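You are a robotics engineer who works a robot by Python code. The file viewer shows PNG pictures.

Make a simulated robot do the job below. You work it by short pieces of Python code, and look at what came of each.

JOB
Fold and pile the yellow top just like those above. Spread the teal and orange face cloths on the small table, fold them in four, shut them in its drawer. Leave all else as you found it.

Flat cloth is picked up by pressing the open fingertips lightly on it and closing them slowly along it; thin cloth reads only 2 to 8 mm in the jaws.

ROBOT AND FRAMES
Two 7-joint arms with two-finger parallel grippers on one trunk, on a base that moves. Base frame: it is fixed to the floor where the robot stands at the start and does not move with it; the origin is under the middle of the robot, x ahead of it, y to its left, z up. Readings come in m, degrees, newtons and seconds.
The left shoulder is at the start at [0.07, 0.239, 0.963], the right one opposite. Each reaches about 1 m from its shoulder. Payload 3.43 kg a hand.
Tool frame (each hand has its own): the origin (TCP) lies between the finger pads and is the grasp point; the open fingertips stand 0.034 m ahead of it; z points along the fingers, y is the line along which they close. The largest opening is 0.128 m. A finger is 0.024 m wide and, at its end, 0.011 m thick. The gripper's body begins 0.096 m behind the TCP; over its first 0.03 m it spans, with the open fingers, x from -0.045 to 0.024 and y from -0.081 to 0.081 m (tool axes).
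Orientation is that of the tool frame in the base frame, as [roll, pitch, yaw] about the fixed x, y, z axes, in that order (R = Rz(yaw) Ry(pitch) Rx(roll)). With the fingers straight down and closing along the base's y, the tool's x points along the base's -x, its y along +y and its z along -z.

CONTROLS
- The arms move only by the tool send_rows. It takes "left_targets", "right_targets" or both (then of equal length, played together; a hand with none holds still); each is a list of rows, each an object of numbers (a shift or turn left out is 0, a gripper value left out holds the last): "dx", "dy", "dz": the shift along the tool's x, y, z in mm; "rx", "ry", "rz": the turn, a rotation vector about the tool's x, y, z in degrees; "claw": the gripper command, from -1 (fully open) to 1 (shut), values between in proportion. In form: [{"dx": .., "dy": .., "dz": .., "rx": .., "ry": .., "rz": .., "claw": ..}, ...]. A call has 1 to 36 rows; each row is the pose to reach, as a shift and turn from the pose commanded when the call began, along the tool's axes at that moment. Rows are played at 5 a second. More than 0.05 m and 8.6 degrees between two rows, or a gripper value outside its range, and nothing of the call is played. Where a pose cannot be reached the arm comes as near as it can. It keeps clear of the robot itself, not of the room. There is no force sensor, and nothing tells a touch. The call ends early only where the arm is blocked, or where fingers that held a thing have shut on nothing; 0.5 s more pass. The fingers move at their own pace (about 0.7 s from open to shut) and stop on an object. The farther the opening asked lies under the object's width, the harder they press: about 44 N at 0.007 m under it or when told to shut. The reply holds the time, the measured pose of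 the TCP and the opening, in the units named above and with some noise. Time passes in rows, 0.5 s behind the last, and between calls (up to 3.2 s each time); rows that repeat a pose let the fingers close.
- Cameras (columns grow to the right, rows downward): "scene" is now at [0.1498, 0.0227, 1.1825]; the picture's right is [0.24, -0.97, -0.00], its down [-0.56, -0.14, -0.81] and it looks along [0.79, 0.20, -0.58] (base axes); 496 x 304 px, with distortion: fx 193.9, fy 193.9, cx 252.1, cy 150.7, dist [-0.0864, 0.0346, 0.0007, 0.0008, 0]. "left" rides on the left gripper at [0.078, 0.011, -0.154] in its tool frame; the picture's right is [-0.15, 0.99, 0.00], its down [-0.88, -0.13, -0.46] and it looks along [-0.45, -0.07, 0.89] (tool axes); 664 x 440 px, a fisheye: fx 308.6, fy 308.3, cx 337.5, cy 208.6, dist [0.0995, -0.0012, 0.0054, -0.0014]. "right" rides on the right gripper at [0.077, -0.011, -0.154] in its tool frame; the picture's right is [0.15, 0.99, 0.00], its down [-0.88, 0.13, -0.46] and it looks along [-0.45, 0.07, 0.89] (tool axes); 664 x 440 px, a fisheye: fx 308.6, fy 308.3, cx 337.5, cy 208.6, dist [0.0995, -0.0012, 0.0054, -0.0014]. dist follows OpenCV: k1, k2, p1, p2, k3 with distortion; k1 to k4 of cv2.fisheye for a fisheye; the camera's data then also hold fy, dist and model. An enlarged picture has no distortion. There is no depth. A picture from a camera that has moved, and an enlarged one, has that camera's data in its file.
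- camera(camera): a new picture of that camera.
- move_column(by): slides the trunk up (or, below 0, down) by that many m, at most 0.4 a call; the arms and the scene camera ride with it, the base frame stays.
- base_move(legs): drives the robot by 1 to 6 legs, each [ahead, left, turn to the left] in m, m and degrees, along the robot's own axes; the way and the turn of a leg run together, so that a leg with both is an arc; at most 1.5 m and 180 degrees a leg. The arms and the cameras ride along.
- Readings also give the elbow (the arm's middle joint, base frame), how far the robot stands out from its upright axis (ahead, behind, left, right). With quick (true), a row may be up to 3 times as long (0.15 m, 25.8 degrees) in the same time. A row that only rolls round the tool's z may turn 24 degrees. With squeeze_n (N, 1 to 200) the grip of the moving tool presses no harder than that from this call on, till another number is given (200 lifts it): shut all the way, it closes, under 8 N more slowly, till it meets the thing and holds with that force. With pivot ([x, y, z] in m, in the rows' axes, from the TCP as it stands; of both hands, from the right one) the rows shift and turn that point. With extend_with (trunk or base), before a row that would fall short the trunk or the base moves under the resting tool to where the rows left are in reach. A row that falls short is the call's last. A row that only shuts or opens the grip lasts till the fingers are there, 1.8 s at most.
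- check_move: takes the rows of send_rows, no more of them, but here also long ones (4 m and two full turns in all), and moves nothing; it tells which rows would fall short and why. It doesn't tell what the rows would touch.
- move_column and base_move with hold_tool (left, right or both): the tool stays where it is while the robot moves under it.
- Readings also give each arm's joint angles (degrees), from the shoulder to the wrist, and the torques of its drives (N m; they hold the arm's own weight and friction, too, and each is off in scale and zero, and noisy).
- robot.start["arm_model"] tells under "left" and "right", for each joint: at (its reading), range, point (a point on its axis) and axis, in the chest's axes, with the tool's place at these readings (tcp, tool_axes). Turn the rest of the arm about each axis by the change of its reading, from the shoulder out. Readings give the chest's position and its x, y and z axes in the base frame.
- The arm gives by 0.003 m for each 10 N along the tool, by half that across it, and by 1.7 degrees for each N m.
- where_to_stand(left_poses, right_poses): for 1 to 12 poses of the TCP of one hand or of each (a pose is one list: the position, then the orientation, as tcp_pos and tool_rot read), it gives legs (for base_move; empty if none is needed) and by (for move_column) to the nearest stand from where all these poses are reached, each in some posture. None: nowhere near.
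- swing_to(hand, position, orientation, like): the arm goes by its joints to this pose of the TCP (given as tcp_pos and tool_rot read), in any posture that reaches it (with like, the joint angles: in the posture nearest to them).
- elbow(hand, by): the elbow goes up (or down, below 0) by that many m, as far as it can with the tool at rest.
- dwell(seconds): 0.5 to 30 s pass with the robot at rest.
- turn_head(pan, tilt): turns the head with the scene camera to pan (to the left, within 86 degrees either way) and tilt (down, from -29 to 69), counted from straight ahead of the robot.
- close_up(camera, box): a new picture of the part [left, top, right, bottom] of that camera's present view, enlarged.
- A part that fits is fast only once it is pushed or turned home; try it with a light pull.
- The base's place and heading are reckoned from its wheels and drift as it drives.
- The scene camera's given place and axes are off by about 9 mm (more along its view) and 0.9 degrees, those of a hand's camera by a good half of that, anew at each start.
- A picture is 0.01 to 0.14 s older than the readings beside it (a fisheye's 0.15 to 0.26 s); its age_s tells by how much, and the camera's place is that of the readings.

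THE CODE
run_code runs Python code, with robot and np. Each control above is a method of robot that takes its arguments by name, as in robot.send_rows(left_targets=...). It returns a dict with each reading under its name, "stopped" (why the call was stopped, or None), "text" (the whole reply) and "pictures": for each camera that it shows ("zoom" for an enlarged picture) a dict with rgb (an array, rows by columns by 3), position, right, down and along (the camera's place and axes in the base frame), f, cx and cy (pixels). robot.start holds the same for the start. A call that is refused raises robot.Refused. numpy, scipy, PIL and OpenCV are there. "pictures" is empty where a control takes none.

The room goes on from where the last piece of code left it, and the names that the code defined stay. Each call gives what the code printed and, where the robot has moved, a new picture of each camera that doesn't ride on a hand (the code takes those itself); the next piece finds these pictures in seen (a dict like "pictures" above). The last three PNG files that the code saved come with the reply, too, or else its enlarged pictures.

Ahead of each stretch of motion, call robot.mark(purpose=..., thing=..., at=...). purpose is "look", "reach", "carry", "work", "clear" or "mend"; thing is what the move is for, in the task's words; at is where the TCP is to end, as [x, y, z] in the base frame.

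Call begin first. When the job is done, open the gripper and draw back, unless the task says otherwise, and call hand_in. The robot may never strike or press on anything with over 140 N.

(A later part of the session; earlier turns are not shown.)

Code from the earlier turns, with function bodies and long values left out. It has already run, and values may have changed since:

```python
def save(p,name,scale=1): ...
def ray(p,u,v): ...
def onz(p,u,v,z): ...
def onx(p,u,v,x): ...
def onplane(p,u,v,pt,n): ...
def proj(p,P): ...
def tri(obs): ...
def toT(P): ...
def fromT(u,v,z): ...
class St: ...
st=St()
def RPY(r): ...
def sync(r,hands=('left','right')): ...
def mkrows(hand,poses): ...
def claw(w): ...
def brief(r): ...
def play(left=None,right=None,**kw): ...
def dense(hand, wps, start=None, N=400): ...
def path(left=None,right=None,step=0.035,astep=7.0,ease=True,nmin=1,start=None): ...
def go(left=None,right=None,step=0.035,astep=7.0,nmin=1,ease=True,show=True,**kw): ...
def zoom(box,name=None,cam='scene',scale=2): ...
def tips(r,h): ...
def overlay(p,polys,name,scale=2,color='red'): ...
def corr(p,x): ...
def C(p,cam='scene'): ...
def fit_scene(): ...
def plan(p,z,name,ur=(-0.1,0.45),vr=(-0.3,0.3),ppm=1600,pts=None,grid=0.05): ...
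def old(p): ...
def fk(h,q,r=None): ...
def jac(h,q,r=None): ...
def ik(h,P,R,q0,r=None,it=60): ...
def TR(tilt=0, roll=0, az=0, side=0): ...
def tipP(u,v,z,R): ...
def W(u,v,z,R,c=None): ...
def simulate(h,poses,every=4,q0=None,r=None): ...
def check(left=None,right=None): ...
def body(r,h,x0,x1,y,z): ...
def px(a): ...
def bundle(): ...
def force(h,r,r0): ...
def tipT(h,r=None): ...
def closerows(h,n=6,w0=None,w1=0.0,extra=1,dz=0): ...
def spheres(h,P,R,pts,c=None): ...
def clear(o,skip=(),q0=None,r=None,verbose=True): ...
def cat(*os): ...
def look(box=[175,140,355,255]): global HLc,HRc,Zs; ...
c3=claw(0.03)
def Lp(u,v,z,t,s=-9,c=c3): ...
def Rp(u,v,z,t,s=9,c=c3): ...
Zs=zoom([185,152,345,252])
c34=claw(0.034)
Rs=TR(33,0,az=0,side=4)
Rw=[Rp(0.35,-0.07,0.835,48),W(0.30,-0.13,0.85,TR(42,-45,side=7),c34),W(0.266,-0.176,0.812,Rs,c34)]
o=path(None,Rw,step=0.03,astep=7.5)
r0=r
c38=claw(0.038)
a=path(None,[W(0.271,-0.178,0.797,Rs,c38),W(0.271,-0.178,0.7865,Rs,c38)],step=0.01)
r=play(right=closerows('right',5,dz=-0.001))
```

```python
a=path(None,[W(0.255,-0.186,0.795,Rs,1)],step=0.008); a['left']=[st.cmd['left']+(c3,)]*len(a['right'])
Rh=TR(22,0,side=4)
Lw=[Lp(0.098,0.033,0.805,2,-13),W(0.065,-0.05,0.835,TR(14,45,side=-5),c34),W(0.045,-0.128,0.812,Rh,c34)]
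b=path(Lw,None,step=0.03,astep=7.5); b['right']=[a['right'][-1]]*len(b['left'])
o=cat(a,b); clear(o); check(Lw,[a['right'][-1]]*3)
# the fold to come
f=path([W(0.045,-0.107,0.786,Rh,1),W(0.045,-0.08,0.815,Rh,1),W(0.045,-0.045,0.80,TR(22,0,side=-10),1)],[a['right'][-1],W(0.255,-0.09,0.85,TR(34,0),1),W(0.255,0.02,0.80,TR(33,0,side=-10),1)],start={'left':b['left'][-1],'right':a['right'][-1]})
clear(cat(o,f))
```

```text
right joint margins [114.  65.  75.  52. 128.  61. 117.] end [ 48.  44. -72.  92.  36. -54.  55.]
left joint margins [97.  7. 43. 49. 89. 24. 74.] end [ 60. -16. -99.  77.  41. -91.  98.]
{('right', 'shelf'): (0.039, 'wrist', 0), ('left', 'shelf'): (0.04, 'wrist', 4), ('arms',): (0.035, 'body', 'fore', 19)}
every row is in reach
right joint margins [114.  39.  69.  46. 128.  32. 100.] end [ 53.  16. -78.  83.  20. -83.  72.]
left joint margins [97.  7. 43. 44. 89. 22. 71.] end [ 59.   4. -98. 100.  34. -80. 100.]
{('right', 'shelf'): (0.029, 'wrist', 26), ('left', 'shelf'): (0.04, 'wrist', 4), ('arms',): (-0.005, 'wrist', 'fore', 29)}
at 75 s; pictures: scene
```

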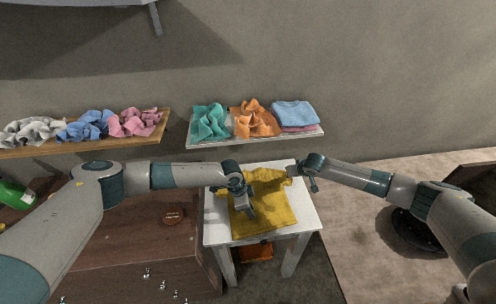

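```python
for tl_,sl,sr in [(35,-10,5),(42,-10,5),(35,-20,10),(42,0,10),(30,-10,15)]:
    print('---',tl_,sl,sr)
    Rh=TR(tl_,0,side=3)
    Lw=[Lp(0.098,0.033,0.805,2,-13),W(0.065,-0.05,0.835,TR(tl_/2+3,45,side=-5),c34),W(0.045,-0.128,0.812,Rh,c34)]
    b=path(Lw,None,step=0.03,astep=7.5); b['right']=[a['right'][-1]]*len(b['left'])
    f=path([W(0.045,-0.107,0.786,Rh,1),W(0.045,-0.08,0.815,Rh,1),W(0.045,-0.045,0.80,TR(tl_,0,side=sl),1),W(0.045,-0.015,0.795,TR(tl_,0,side=sl),1)],[a['right'][-1],W(0.255,-0.09,0.85,TR(33,0,side=5),1),W(0.255,0.02,0.80,TR(32,0,side=sr),1),W(0.255,0.05,0.80,TR(32,0,side=sr),1)],start={'left':b['left'][-1],'right':a['right'][-1]})
    clear(cat(a,b,f))
```

```text
--- 35 -10 5
right joint margins [114.  43.  72.  46. 128.  46. 105.] end [ 51.  20. -75.  87.  27. -69.  67.]
left joint margins [97.  7. 42. 37. 89. 17. 67.] end [  55.    7. -103.  107.   15.  -84.  105.]
{('right', 'shelf'): (0.024, 'wrist', 24), ('left', 'shelf'): (0.04, 'wrist', 4), ('arms',): (0.047, 'body', 'cam', 25)}
--- 42 -10 5
right joint margins [114.  43.  72.  46. 128.  46. 105.] end [ 51.  20. -75.  87.  27. -69.  67.]
left joint margins [97.  7. 41. 37. 89. 15. 65.] end [  53.    7. -106.  107.    6.  -87.  107.]
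{('right', 'shelf'): (0.024, 'wrist', 25), ('left', 'shelf'): (0.04, 'wrist', 4)}
--- 35 -20 10
right joint margins [114.  45.  73.  46. 128.  48. 108.] end [ 50.  22. -74.  87.  29. -64.  64.]
left joint margins [97.  7. 42. 34. 89. 17. 67.] end [  55.   14. -103.  110.   11.  -72.  105.]
{('right', 'shelf'): (0.024, 'wrist', 24), ('left', 'shelf'): (0.04, 'wrist', 4), ('arms',): (0.051, 'body', 'cam', 25)}
--- 42 0 10
right joint margins [114.  45.  73.  46. 128.  48. 108.] end [ 50.  22. -74.  87.  29. -64.  64.]
left joint margins [97.  7. 42. 42. 89. 14. 65.] end [  53.    1. -105.  102.   10.  -98.  107.]
{('right', 'shelf'): (0.024, 'wrist', 25), ('left', 'shelf'): (0.04, 'wrist', 4)}
--- 30 -10 15
right joint margins [114.  48.  74.  46. 128.  49. 111.] end [ 49.  25. -73.  88.  33. -58.  61.]
left joint margins [97.  8. 42. 38. 89. 19. 69.] end [  57.    8. -101.  106.   22.  -82.  103.]
{('right', 'shelf'): (0.024, 'wrist', 24), ('left', 'shelf'): (0.04, 'wrist', 4), ('arms',): (0.039, 'body', 'cam', 24)}
at 75 s; pictures: none, as the robot has not moved
```

```python
Rh=TR(35,0,side=4)
Lw=[Lp(0.098,0.033,0.805,2,-13),W(0.065,-0.05,0.835,TR(20,45,side=-5),c34),W(0.045,-0.126,0.815,Rh,c34)]
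b=path(Lw,None,step=0.03,astep=7.5)
check(Lw,None)
robot.mark(purpose='work',thing='draw the right sleeve straight',at=list(map(float,a['right'][-1][0])))
r=play(right=a['right'])
robot.mark(purpose='reach',thing='the right hem corner of the yellow top',at=list(map(float,tipP(0.045,-0.126,0.787,Rh))))
r=play(**b); brief(r); r0=r
look([185,152,345,252]); plan(C(HLc,'left'),0.784,'z1.png',ur=(-0.05,0.42),vr=(-0.27,0.27),ppm=2000);plan(C(Zs),0.784,'z3.png',ur=(-0.05,0.42),vr=(-0.27,0.27),ppm=2000)
```

```text
every row is in reach
t 80.2 stopped None
 left T[ 0.0258 -0.1288  0.8432] rot[ 175.9   35.  -174.7] w 0.0330 elbowT [-0.0687  0.1899  1.078 ] q[  55.2  -15.7 -100.4   82.8   23.3  -97.8  102.3]
 right T[ 0.2365 -0.1894  0.8236] rot[ 175.9   33.  -174.6] w 0.0028 elbowT [-0.1392 -0.4222  1.107 ] q[ 49.1  44.9 -73.1  92.7  35.4 -54.4  56.4]
at 80 s; pictures: scene, z2.png, z1.png, z3.png
```

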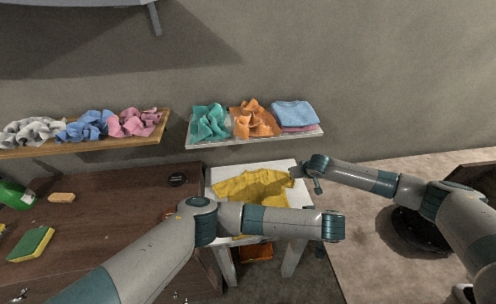

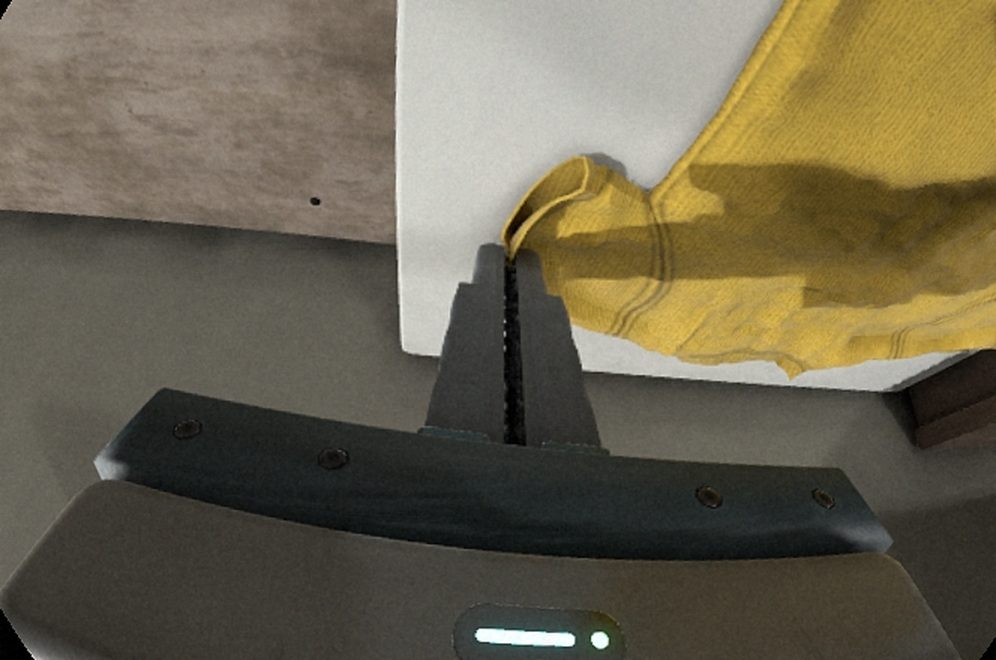

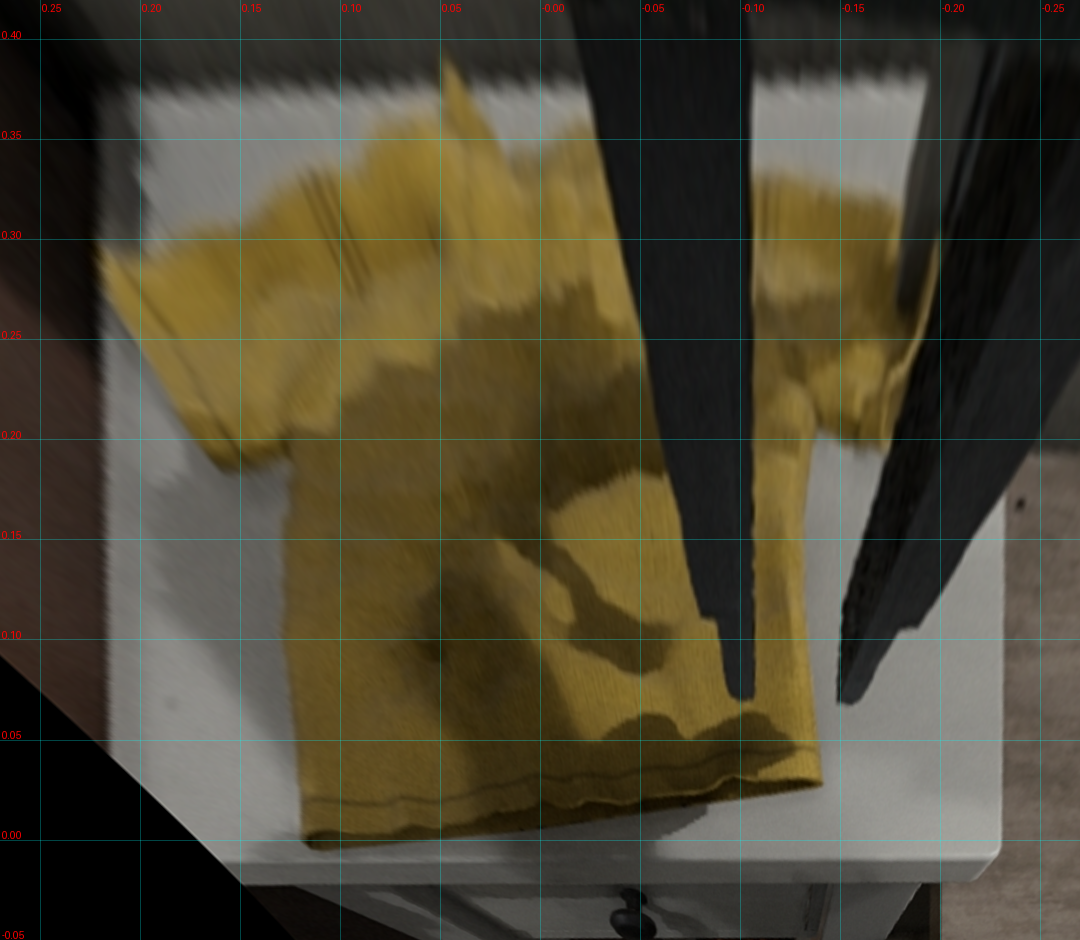

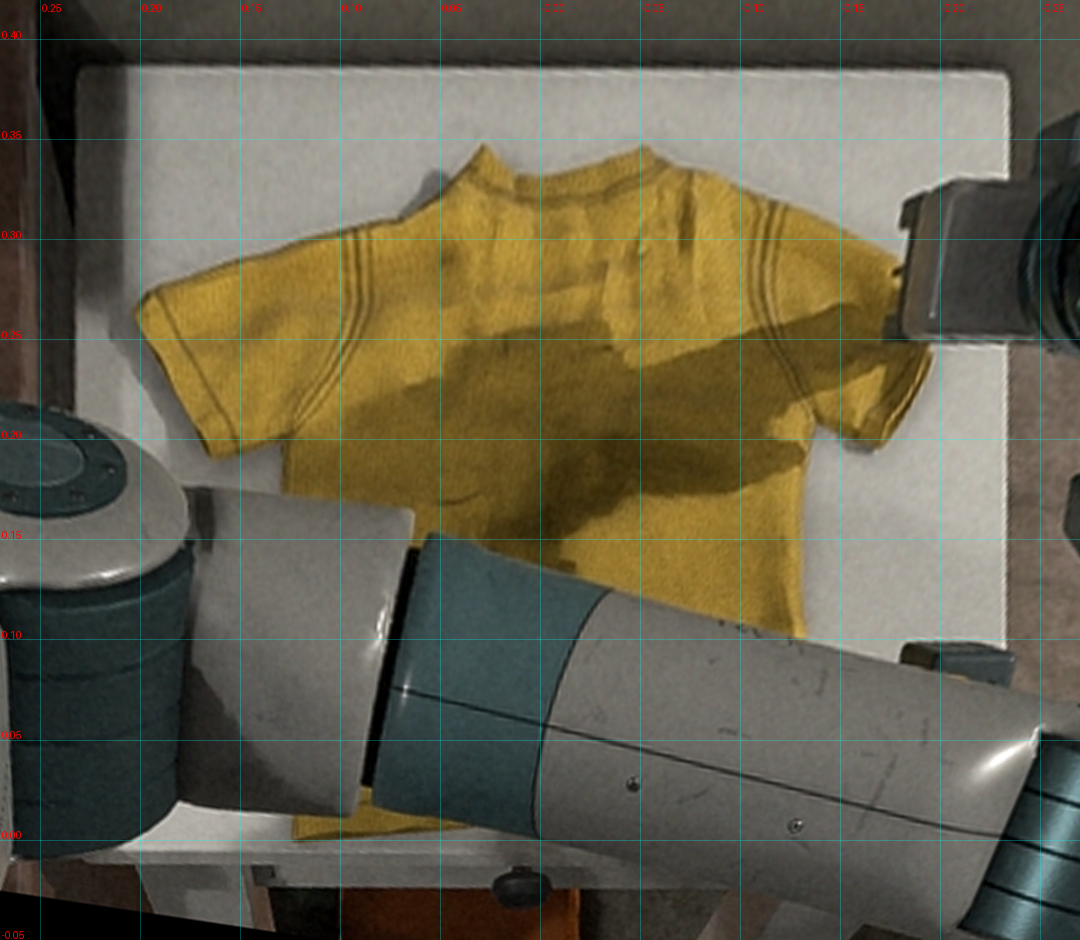

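```python
a=path([W(0.055,-0.128,0.798,Rh,c34),W(0.055,-0.128,0.7868,Rh,c34)],None,step=0.01)
n=5
b={'left':[W(0.055,-0.128+0.0155*(i+1)/n,0.7868-0.001*(i+1)/n,Rh,claw(0.034*(1-(i+1)/n))) for i in range(n)]}; b['left'].append(b['left'][-1])
r=play(**cat(a,b)); brief(r); print(tipT('left'),force('left',r,r0))
zoom([240,110,460,256],'z1.png','left',1)
```

```text
t 82.7 stopped None
 left T[ 0.0354 -0.1169  0.8167] rot[ 175.9   35.2 -174.7] w 0.0022 elbowT [-0.0698  0.2     1.069 ] q[  54.1  -14.3 -101.9   80.7   22.1  -94.3  102.4]
 right T[ 0.2362 -0.1894  0.8237] rot[ 175.9   33.  -174.6] w 0.0028 elbowT [-0.1393 -0.4232  1.107 ] q[ 49.1  44.9 -73.1  92.7  35.5 -54.4  56.3]
[ 0.055  -0.1145  0.789 ] [-1.7999 -0.9424  9.3626]
at 83 s; pictures: scene, z1.png
```

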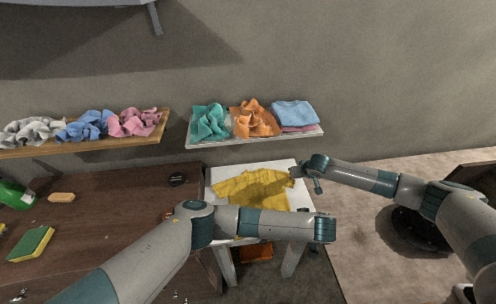

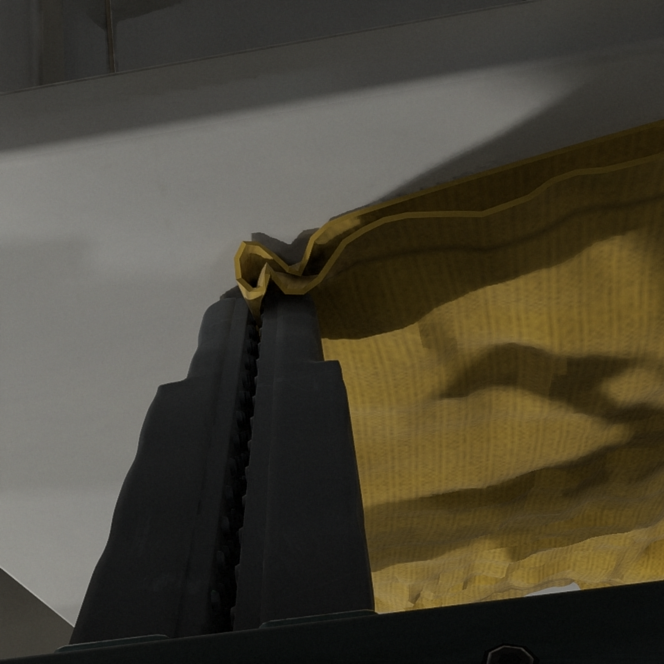

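```python
def arc(p0,p1,H,n,R0f,c=1,phi1=np.pi):
    out=[]
    for i in range(1,n+1):
        s=i/n; s=s*s*(3-2*s)*0.35+s*0.65; ph=s*phi1; k=(1-np.cos(ph))/2
        u=p0[0]+(p1[0]-p0[0])*k; v=p0[1]+(p1[1]-p0[1])*k; z=p0[2]+(p1[2]-p0[2])*k+H*np.sin(ph)
        out.append(W(u,v,z,R0f(k),c))
    return out
n=16
Lf=arc((0.055,-0.1125,0.789),(0.052,-0.061,0.799),0.024,n,lambda k:TR(35,0,side=4-22*k))
Rf=arc((0.255,-0.186,0.795),(0.255,0.014,0.803),0.055,n,lambda k:TR(33+2*np.sin(np.pi*k),0,side=4+1*k))
clear({'left':Lf,'right':Rf}); check(Lf,Rf)
robot.mark(purpose='work',thing='fold the right side of the yellow top in',at=list(map(float,Rf[-1][0])))
r=play(left=Lf,right=Rf); brief(r)
look([185,152,345,252])
```

```text
left joint margins [114.   9.  45.  40. 141.  21.  69.] end [  55.    7. -102.  104.   14.  -75.  103.]
right joint margins [116.  47.  72.  45. 128.  45. 105.] end [ 51.  24. -75.  90.  27. -68.  67.]
{('right', 'shelf'): (0.03, 'wrist', 11), ('arms',): (0.035, 'body', 'cam', 13)}
every row is in reach
t 86.5 stopped None
 left T[ 0.0332 -0.0503  0.8259] rot[-162.    35.  -174.5] w 0.0020 elbowT [-0.0491  0.3537  1.061 ] q[  55.1    6.5 -102.2  104.4   13.7  -75.8  104.1]
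 right T[0.2362 0.0105 0.8312] rot[ 175.2   33.3 -174.6] w 0.0028 elbowT [-0.0766 -0.2926  1.064 ] q[ 50.6  24.8 -74.7  90.8  26.  -68.6  67.1]
at 86 s; pictures: scene, z3.png, z1.png, z2.png
```

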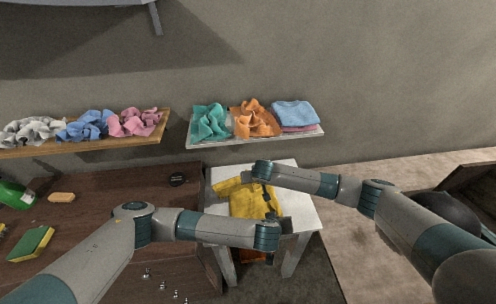

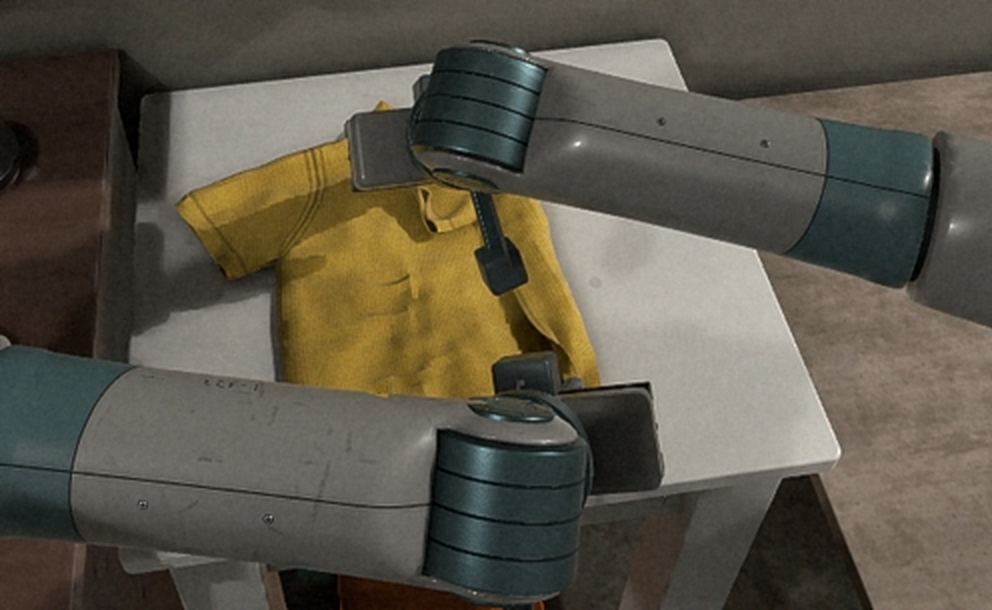

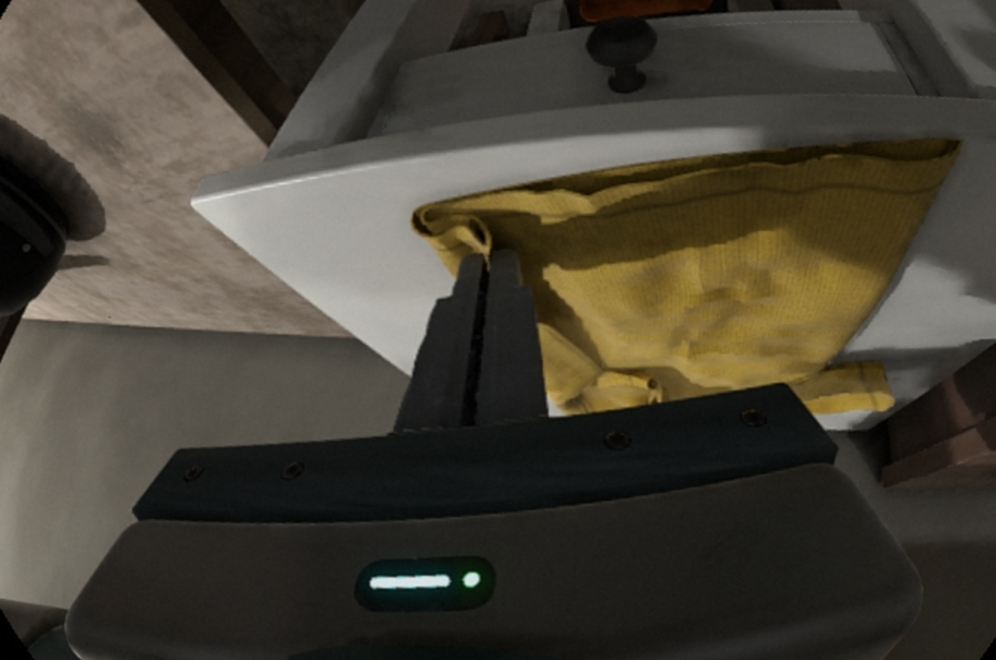

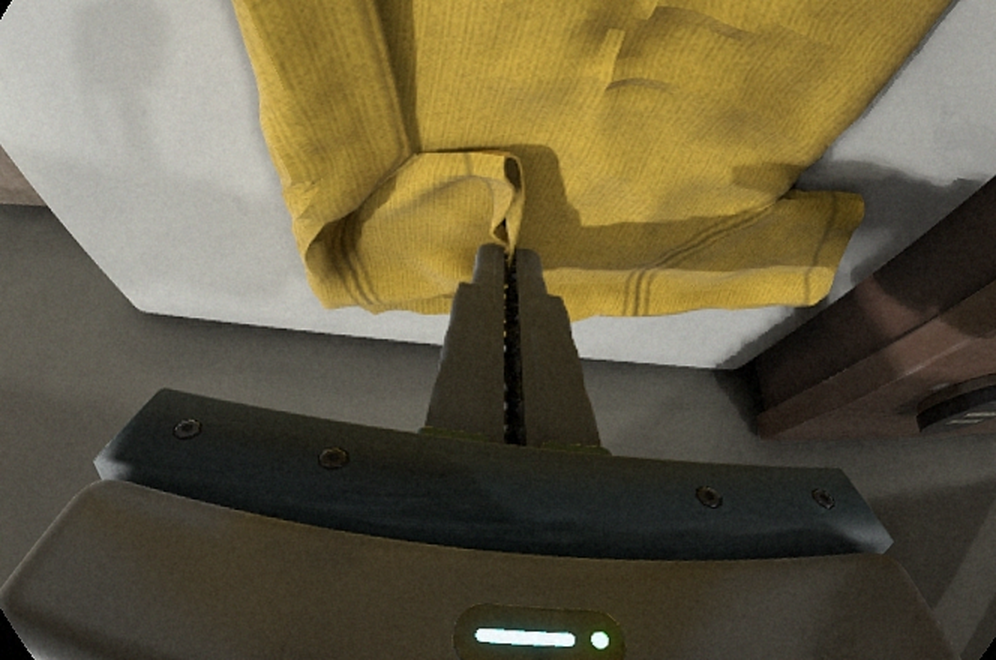

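```python
plan(C(HLc,'left'),0.785,'z1.png',ur=(-0.05,0.42),vr=(-0.2,0.24),ppm=2000);plan(C(HRc,'right'),0.785,'z2.png',ur=(-0.05,0.42),vr=(-0.2,0.24),ppm=2000);plan(C(Zs),0.785,'z3.png',ur=(-0.05,0.42),vr=(-0.2,0.24),ppm=2000)
```

```text
at 86 s; pictures: z1.png, z2.png, z3.png
```

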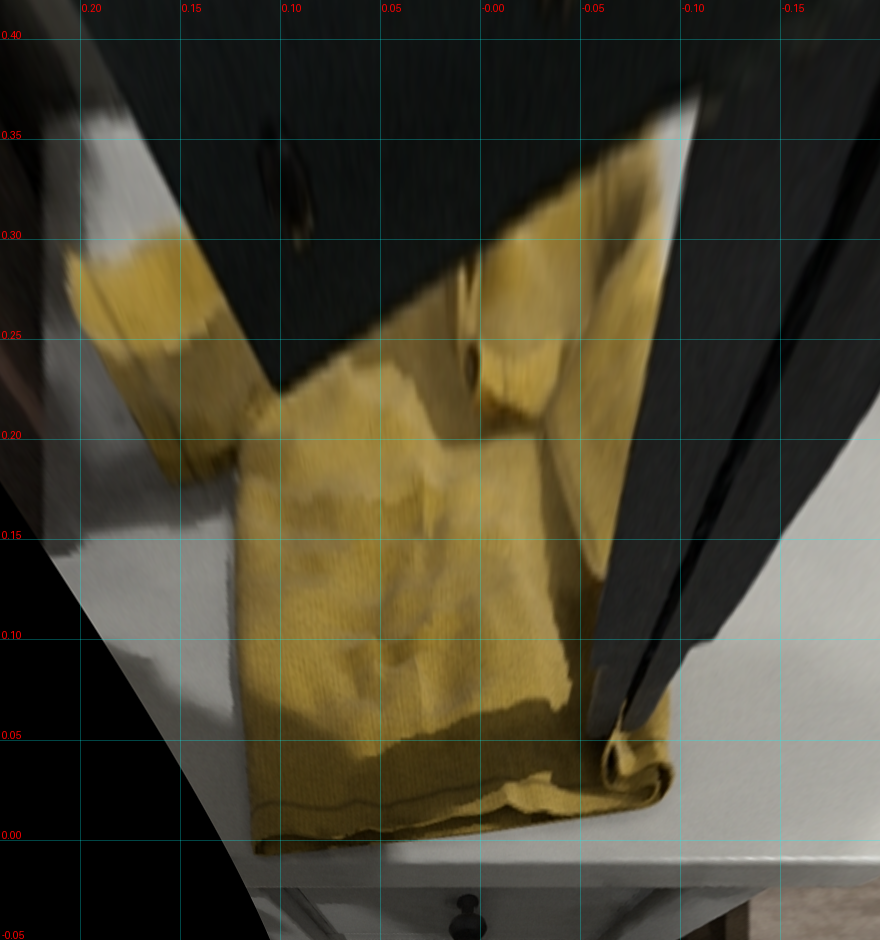

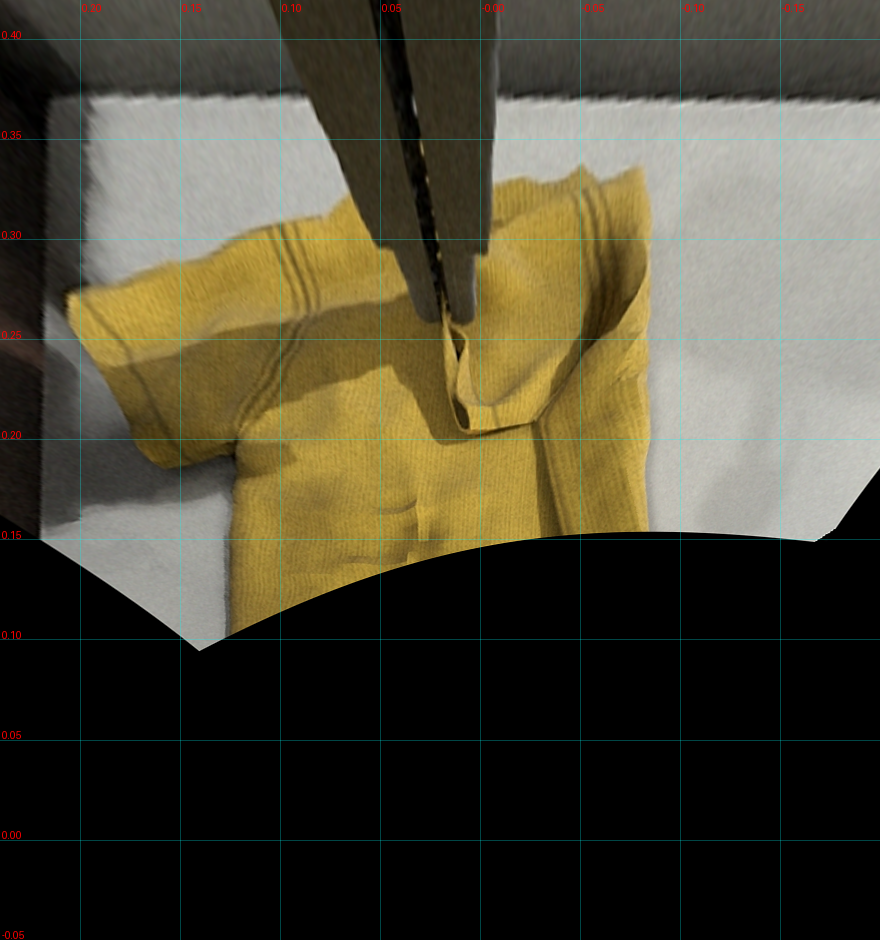

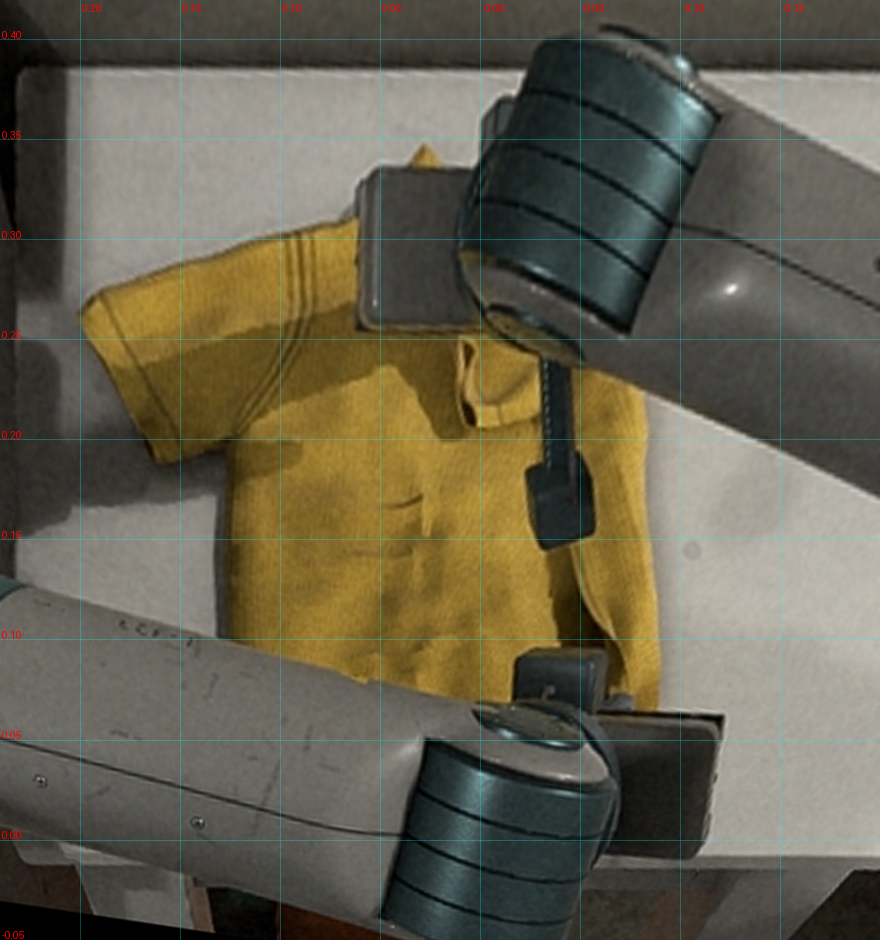

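```python
c16=claw(0.018)
a={'left':[W(0.051,-0.054,0.80,TR(35,0,side=-16),1),W(0.05,-0.047,0.799,TR(35,0,side=-13),1)],'right':[W(0.255,0.016,0.801,TR(33,0,side=5),1),W(0.255,0.017,0.80,TR(33,0,side=5),1)]}
b={'left':[W(0.05,-0.043,0.80,TR(35,0,side=-10),c16),W(0.05,-0.039,0.80,TR(35,0,side=-7),c16)],'right':[W(0.255,0.021,0.80,TR(33,0,side=5),c16),W(0.255,0.025,0.80,TR(33,0,side=5),c16)]}
c=path([W(0.05,-0.01,0.80,TR(35,0,side=0),c16),W(0.048,0.012,0.812,TR(35,0,side=0),c16)],[W(0.258,0.055,0.80,TR(33,0,side=5),c16),W(0.258,0.078,0.812,TR(33,0,side=5),c16)],step=0.011,start={h:b[h][-1] for h in b})
o=cat(a,b,c); clear(o)
robot.mark(purpose='work',thing='lay the right flap of the yellow top down',at=list(map(float,c['right'][-1][0])))
r=play(**o); brief(r)
look([185,152,345,252])
```

```text
left joint margins [113.  25.  44.  38. 144.  19.  67.] end [  57.    5. -102.  106.   20.  -96.  105.]
right joint margins [117.  40.  72.  54. 137.  44. 104.] end [ 52.  17. -75.  86.  25. -71.  68.]
{('right', 'shelf'): (0.033, 'wrist', 10), ('arms',): (0.039, 'body', 'cam', 0)}
t 89.1 stopped None
 left T[0.0283 0.012  0.8396] rot[-179.7   35.2 -174.5] w 0.0179 elbowT [-0.0412  0.3419  1.073 ] q[  56.9    4.9 -102.6  107.1   19.9  -96.5  105.6]
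 right T[0.2391 0.0751 0.8399] rot[ 175.1   33.2 -174.7] w 0.0176 elbowT [-0.0584 -0.2391  1.063 ] q[ 52.1  17.3 -75.5  86.7  24.7 -71.6  69.1]
at 89 s; pictures: scene, z3.png, z1.png, z2.png
```

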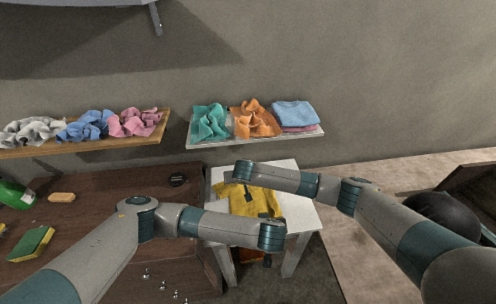

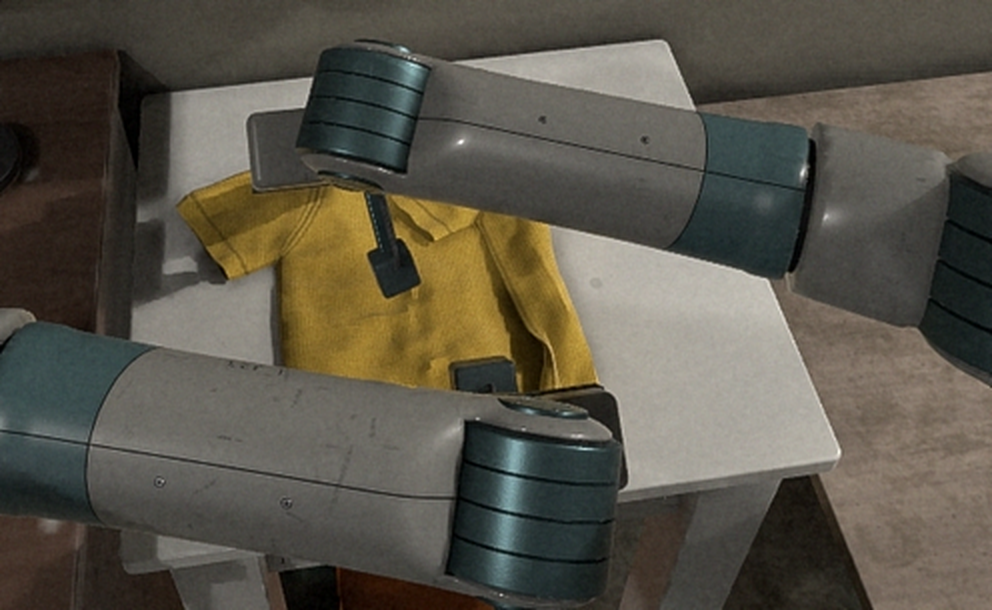

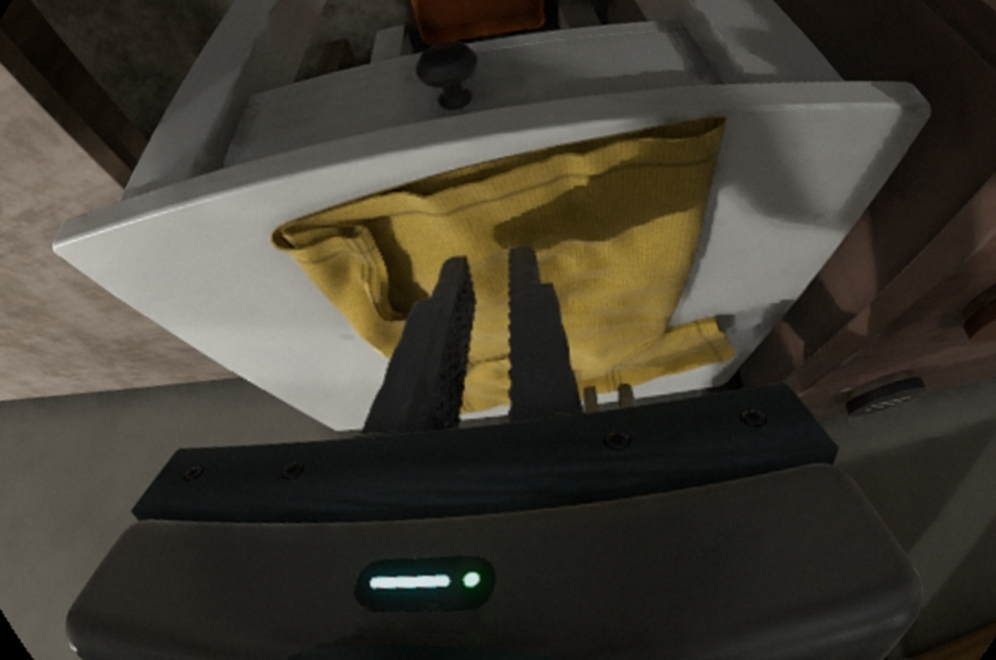

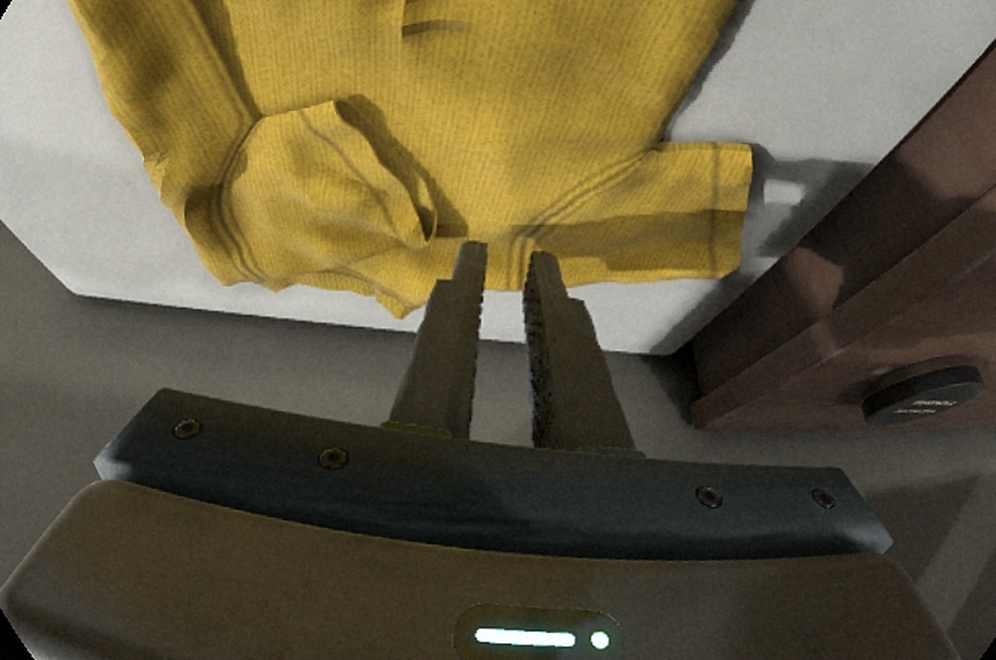

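```python
plan(C(HLc,'left'),0.784,'z1.png',ur=(-0.05,0.42),vr=(-0.15,0.27),ppm=2000);plan(C(HRc,'right'),0.785,'z2.png',ur=(-0.05,0.42),vr=(-0.15,0.27),ppm=2000)
print(tri([(C(HRc,'right'),752/1.5,145/1.5),(C(Zs),230/2,278/2)]))
print(toT(tri([(C(HRc,'right'),752/1.5,145/1.5),(C(Zs),230/2,278/2)])[0]),toT(tri([(C(HRc,'right'),738/1.5,268/1.5),(C(Zs),177/2,205/2)])[0]))
```

```text
(array([1.1047, 0.0076, 0.792 ]), [0.0011, 0.0011])
[0.1832 0.1594 0.792 ] [0.2546 0.1986 0.7938]
at 89 s; pictures: z1.png, z2.png
```

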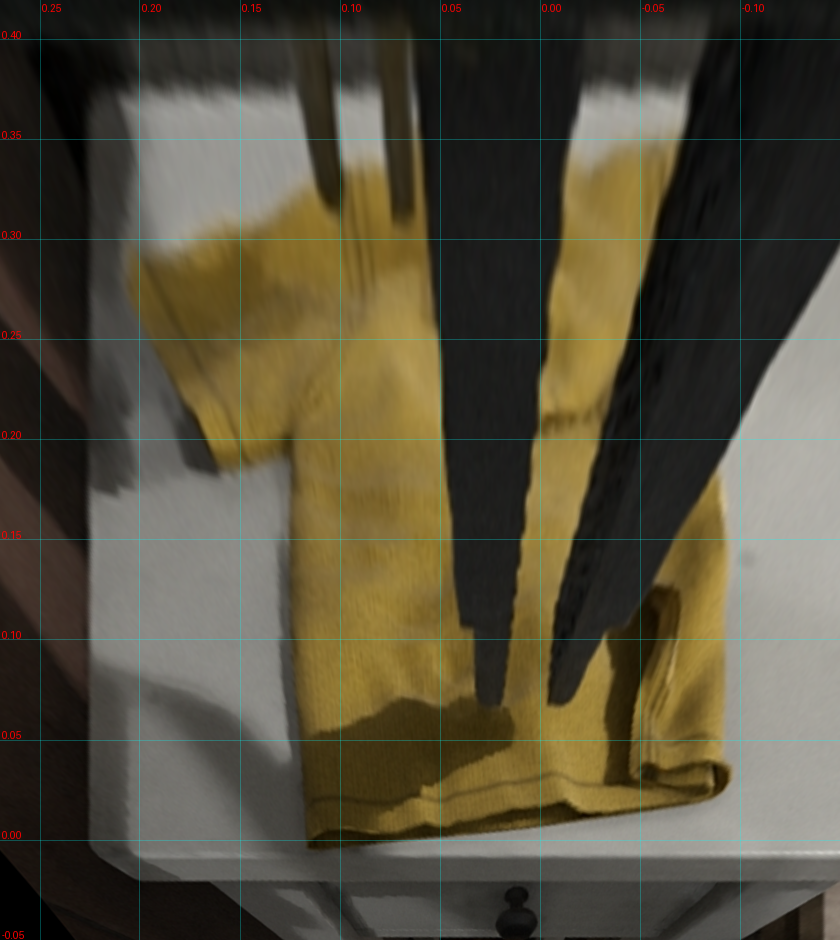

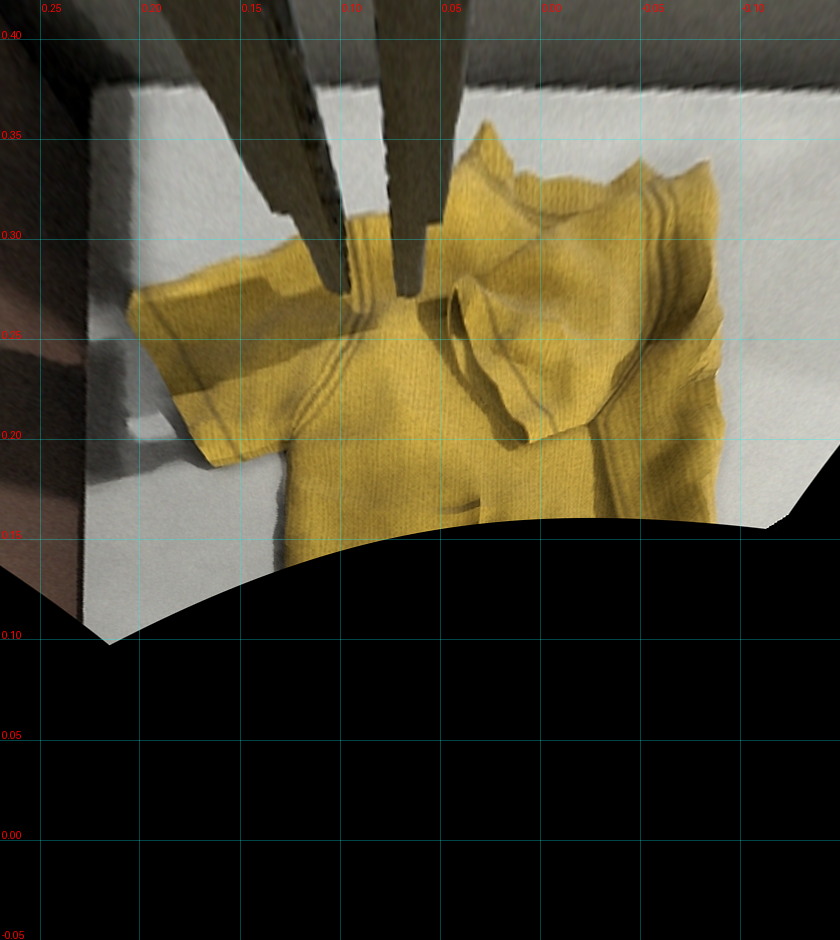

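```python
Rh=TR(35,0,side=-4); Rs=TR(33,0,side=-3)
a=path([W(0.036,0.07,0.822,TR(35,0,side=-2),c34),W(0.027,0.107,0.805,Rh,c34),W(0.026,0.107,0.7878,Rh,c34)],[W(0.254,0.14,0.826,TR(33,0,side=1),c38),W(0.25,0.181,0.808,Rs,c38),W(0.25,0.181,0.7872,Rs,c38)],step=0.02)
clear(a); check([a['left'][-1]],[a['right'][-1]])
robot.mark(purpose='reach',thing='the left sleeve and hem corner of the yellow top',at=list(map(float,a['right'][-1][0])))
r=play(**a); brief(r); print(tipT('left'),tipT('right'))
zoom([240,110,460,256],'z1.png','left',1); zoom([230,110,450,256],'z2.png','right',1)
```

```text
left joint margins [112.  29.  40.  24. 144.  18.  65.] end [  55.   20. -107.  118.   13.  -89.  107.]
right joint margins [116.  22.  67.  58. 139.  35.  98.] end [ 53.  -1. -80.  69.  19. -77.  74.]
{('right', 'shelf'): (0.03, 'wrist', 2), ('right', 'dresser'): (0.02, 'finger', 8), ('right', 'tin'): (0.025, 'body', 8), ('arms',): (0.045, 'body', 'fore', 0)}
every row is in reach
t 91.5 stopped None
 left T[0.0064 0.1102 0.8164] rot[-176.1   35.  -174.6] w 0.0330 elbowT [-0.0629  0.4515  1.07  ] q[  55.3   19.6 -106.7  118.7   12.7  -90.2  106.8]
 right T[0.2314 0.1836 0.8165] rot[-176.7   33.2 -174.4] w 0.0367 elbowT [-0.0496 -0.1043  1.06  ] q[ 52.9  -0.7 -79.4  69.3  18.7 -77.8  73.8]
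[0.0259 0.1078 0.7886] [0.25   0.1817 0.7881]
at 92 s; pictures: scene, z1.png, z2.png
```

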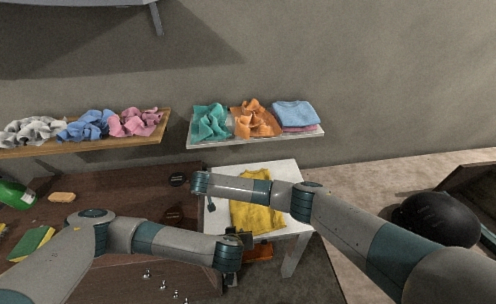

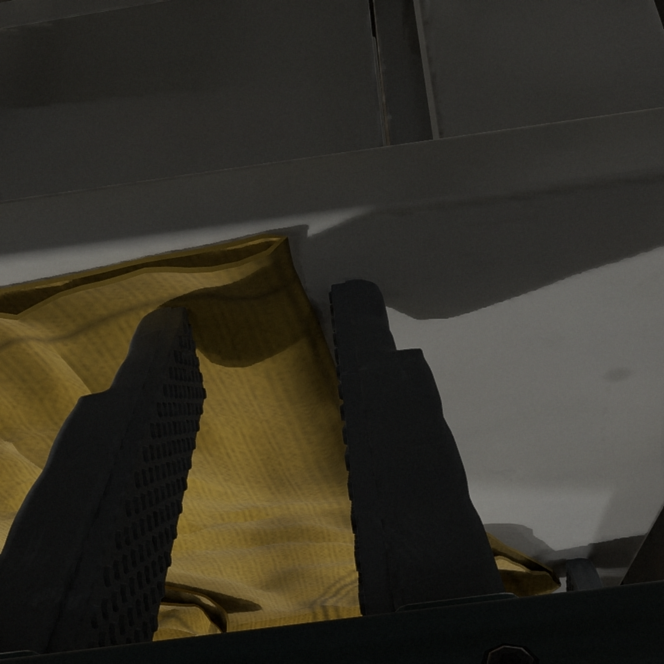

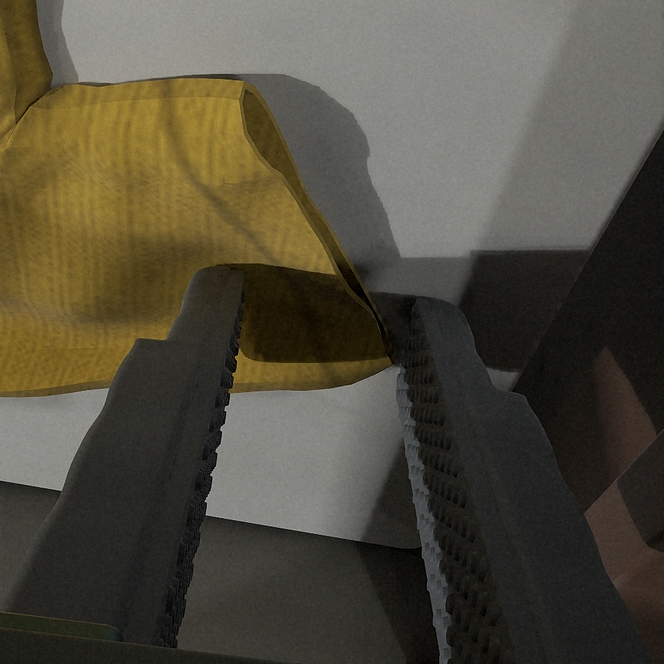

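```python
n=5
b={'left':[W(0.026,0.107-0.0155*(i+1)/n,0.7878-0.001*(i+1)/n,Rh,claw(0.034*(1-(i+1)/n))) for i in range(n)],
   'right':[W(0.25,0.181-0.0175*(i+1)/n,0.7872-0.001*(i+1)/n,Rs,claw(0.038*(1-(i+1)/n))) for i in range(n)]}
for h in b: b[h].append(b[h][-1])
robot.mark(purpose='work',thing='fold the left side of the yellow top in',at=list(map(float,tipP(0.252,-0.045,0.81,Rs))))
r=play(**b); print(r['left_gripper_width'],r['right_gripper_width'])
if min(r['left_gripper_width'],r['right_gripper_width'])>0.0012:
    n=16
    Lf=arc((0.026,0.0915,0.789),(0.031,0.013,0.799),0.03,n,lambda k:TR(35,0,side=-4+16*k))
    Rf=arc((0.25,0.1635,0.789),(0.253,-0.045,0.81),0.055,n,lambda k:TR(33+2*np.sin(np.pi*k),0,side=-3+11*k))
    clear({'left':Lf,'right':Rf}); check(Lf,Rf)
    r=play(left=Lf,right=Rf); brief(r)
look([185,152,345,252])
plan(C(HLc,'left'),0.785,'z1.png',ur=(-0.05,0.42),vr=(-0.2,0.2),ppm=2000);plan(C(HRc,'right'),0.787,'z2.png',ur=(-0.05,0.42),vr=(-0.2,0.2),ppm=2000)
```

```text
0.0022 0.0022
left joint margins [113.  20.  41.  26. 141.   7.  66.] end [  54.   -3. -103.   98.   23. -107.  106.]
right joint margins [116.  25.  69.  47. 132.  34.  99.] end [ 50.  33. -72.  93.  31. -62.  62.]
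{('right', 'shelf'): (0.031, 'wrist', 12), ('right', 'dresser'): (0.04, 'body', 0), ('right', 'tin'): (0.046, 'body', 0), ('arms',): (0.054, 'body', 'cam', 7)}
every row is in reach
t 96.7 stopped None
 left T[0.0118 0.0056 0.8269] rot[ 168.2   35.2 -174.5] w 0.0022 elbowT [-0.0545  0.2869  1.058 ] q[  54.4   -2.5 -103.    99.2   22.5 -107.9  106.5]
 right T[ 0.2344 -0.0503  0.8388] rot[ 172.3   33.1 -174.6] w 0.0022 elbowT [-0.0991 -0.3497  1.077 ] q[ 49.8  33.  -72.6  94.5  30.7 -63.   62.6]
at 97 s; pictures: scene, z3.png, z1.png, z2.png
```

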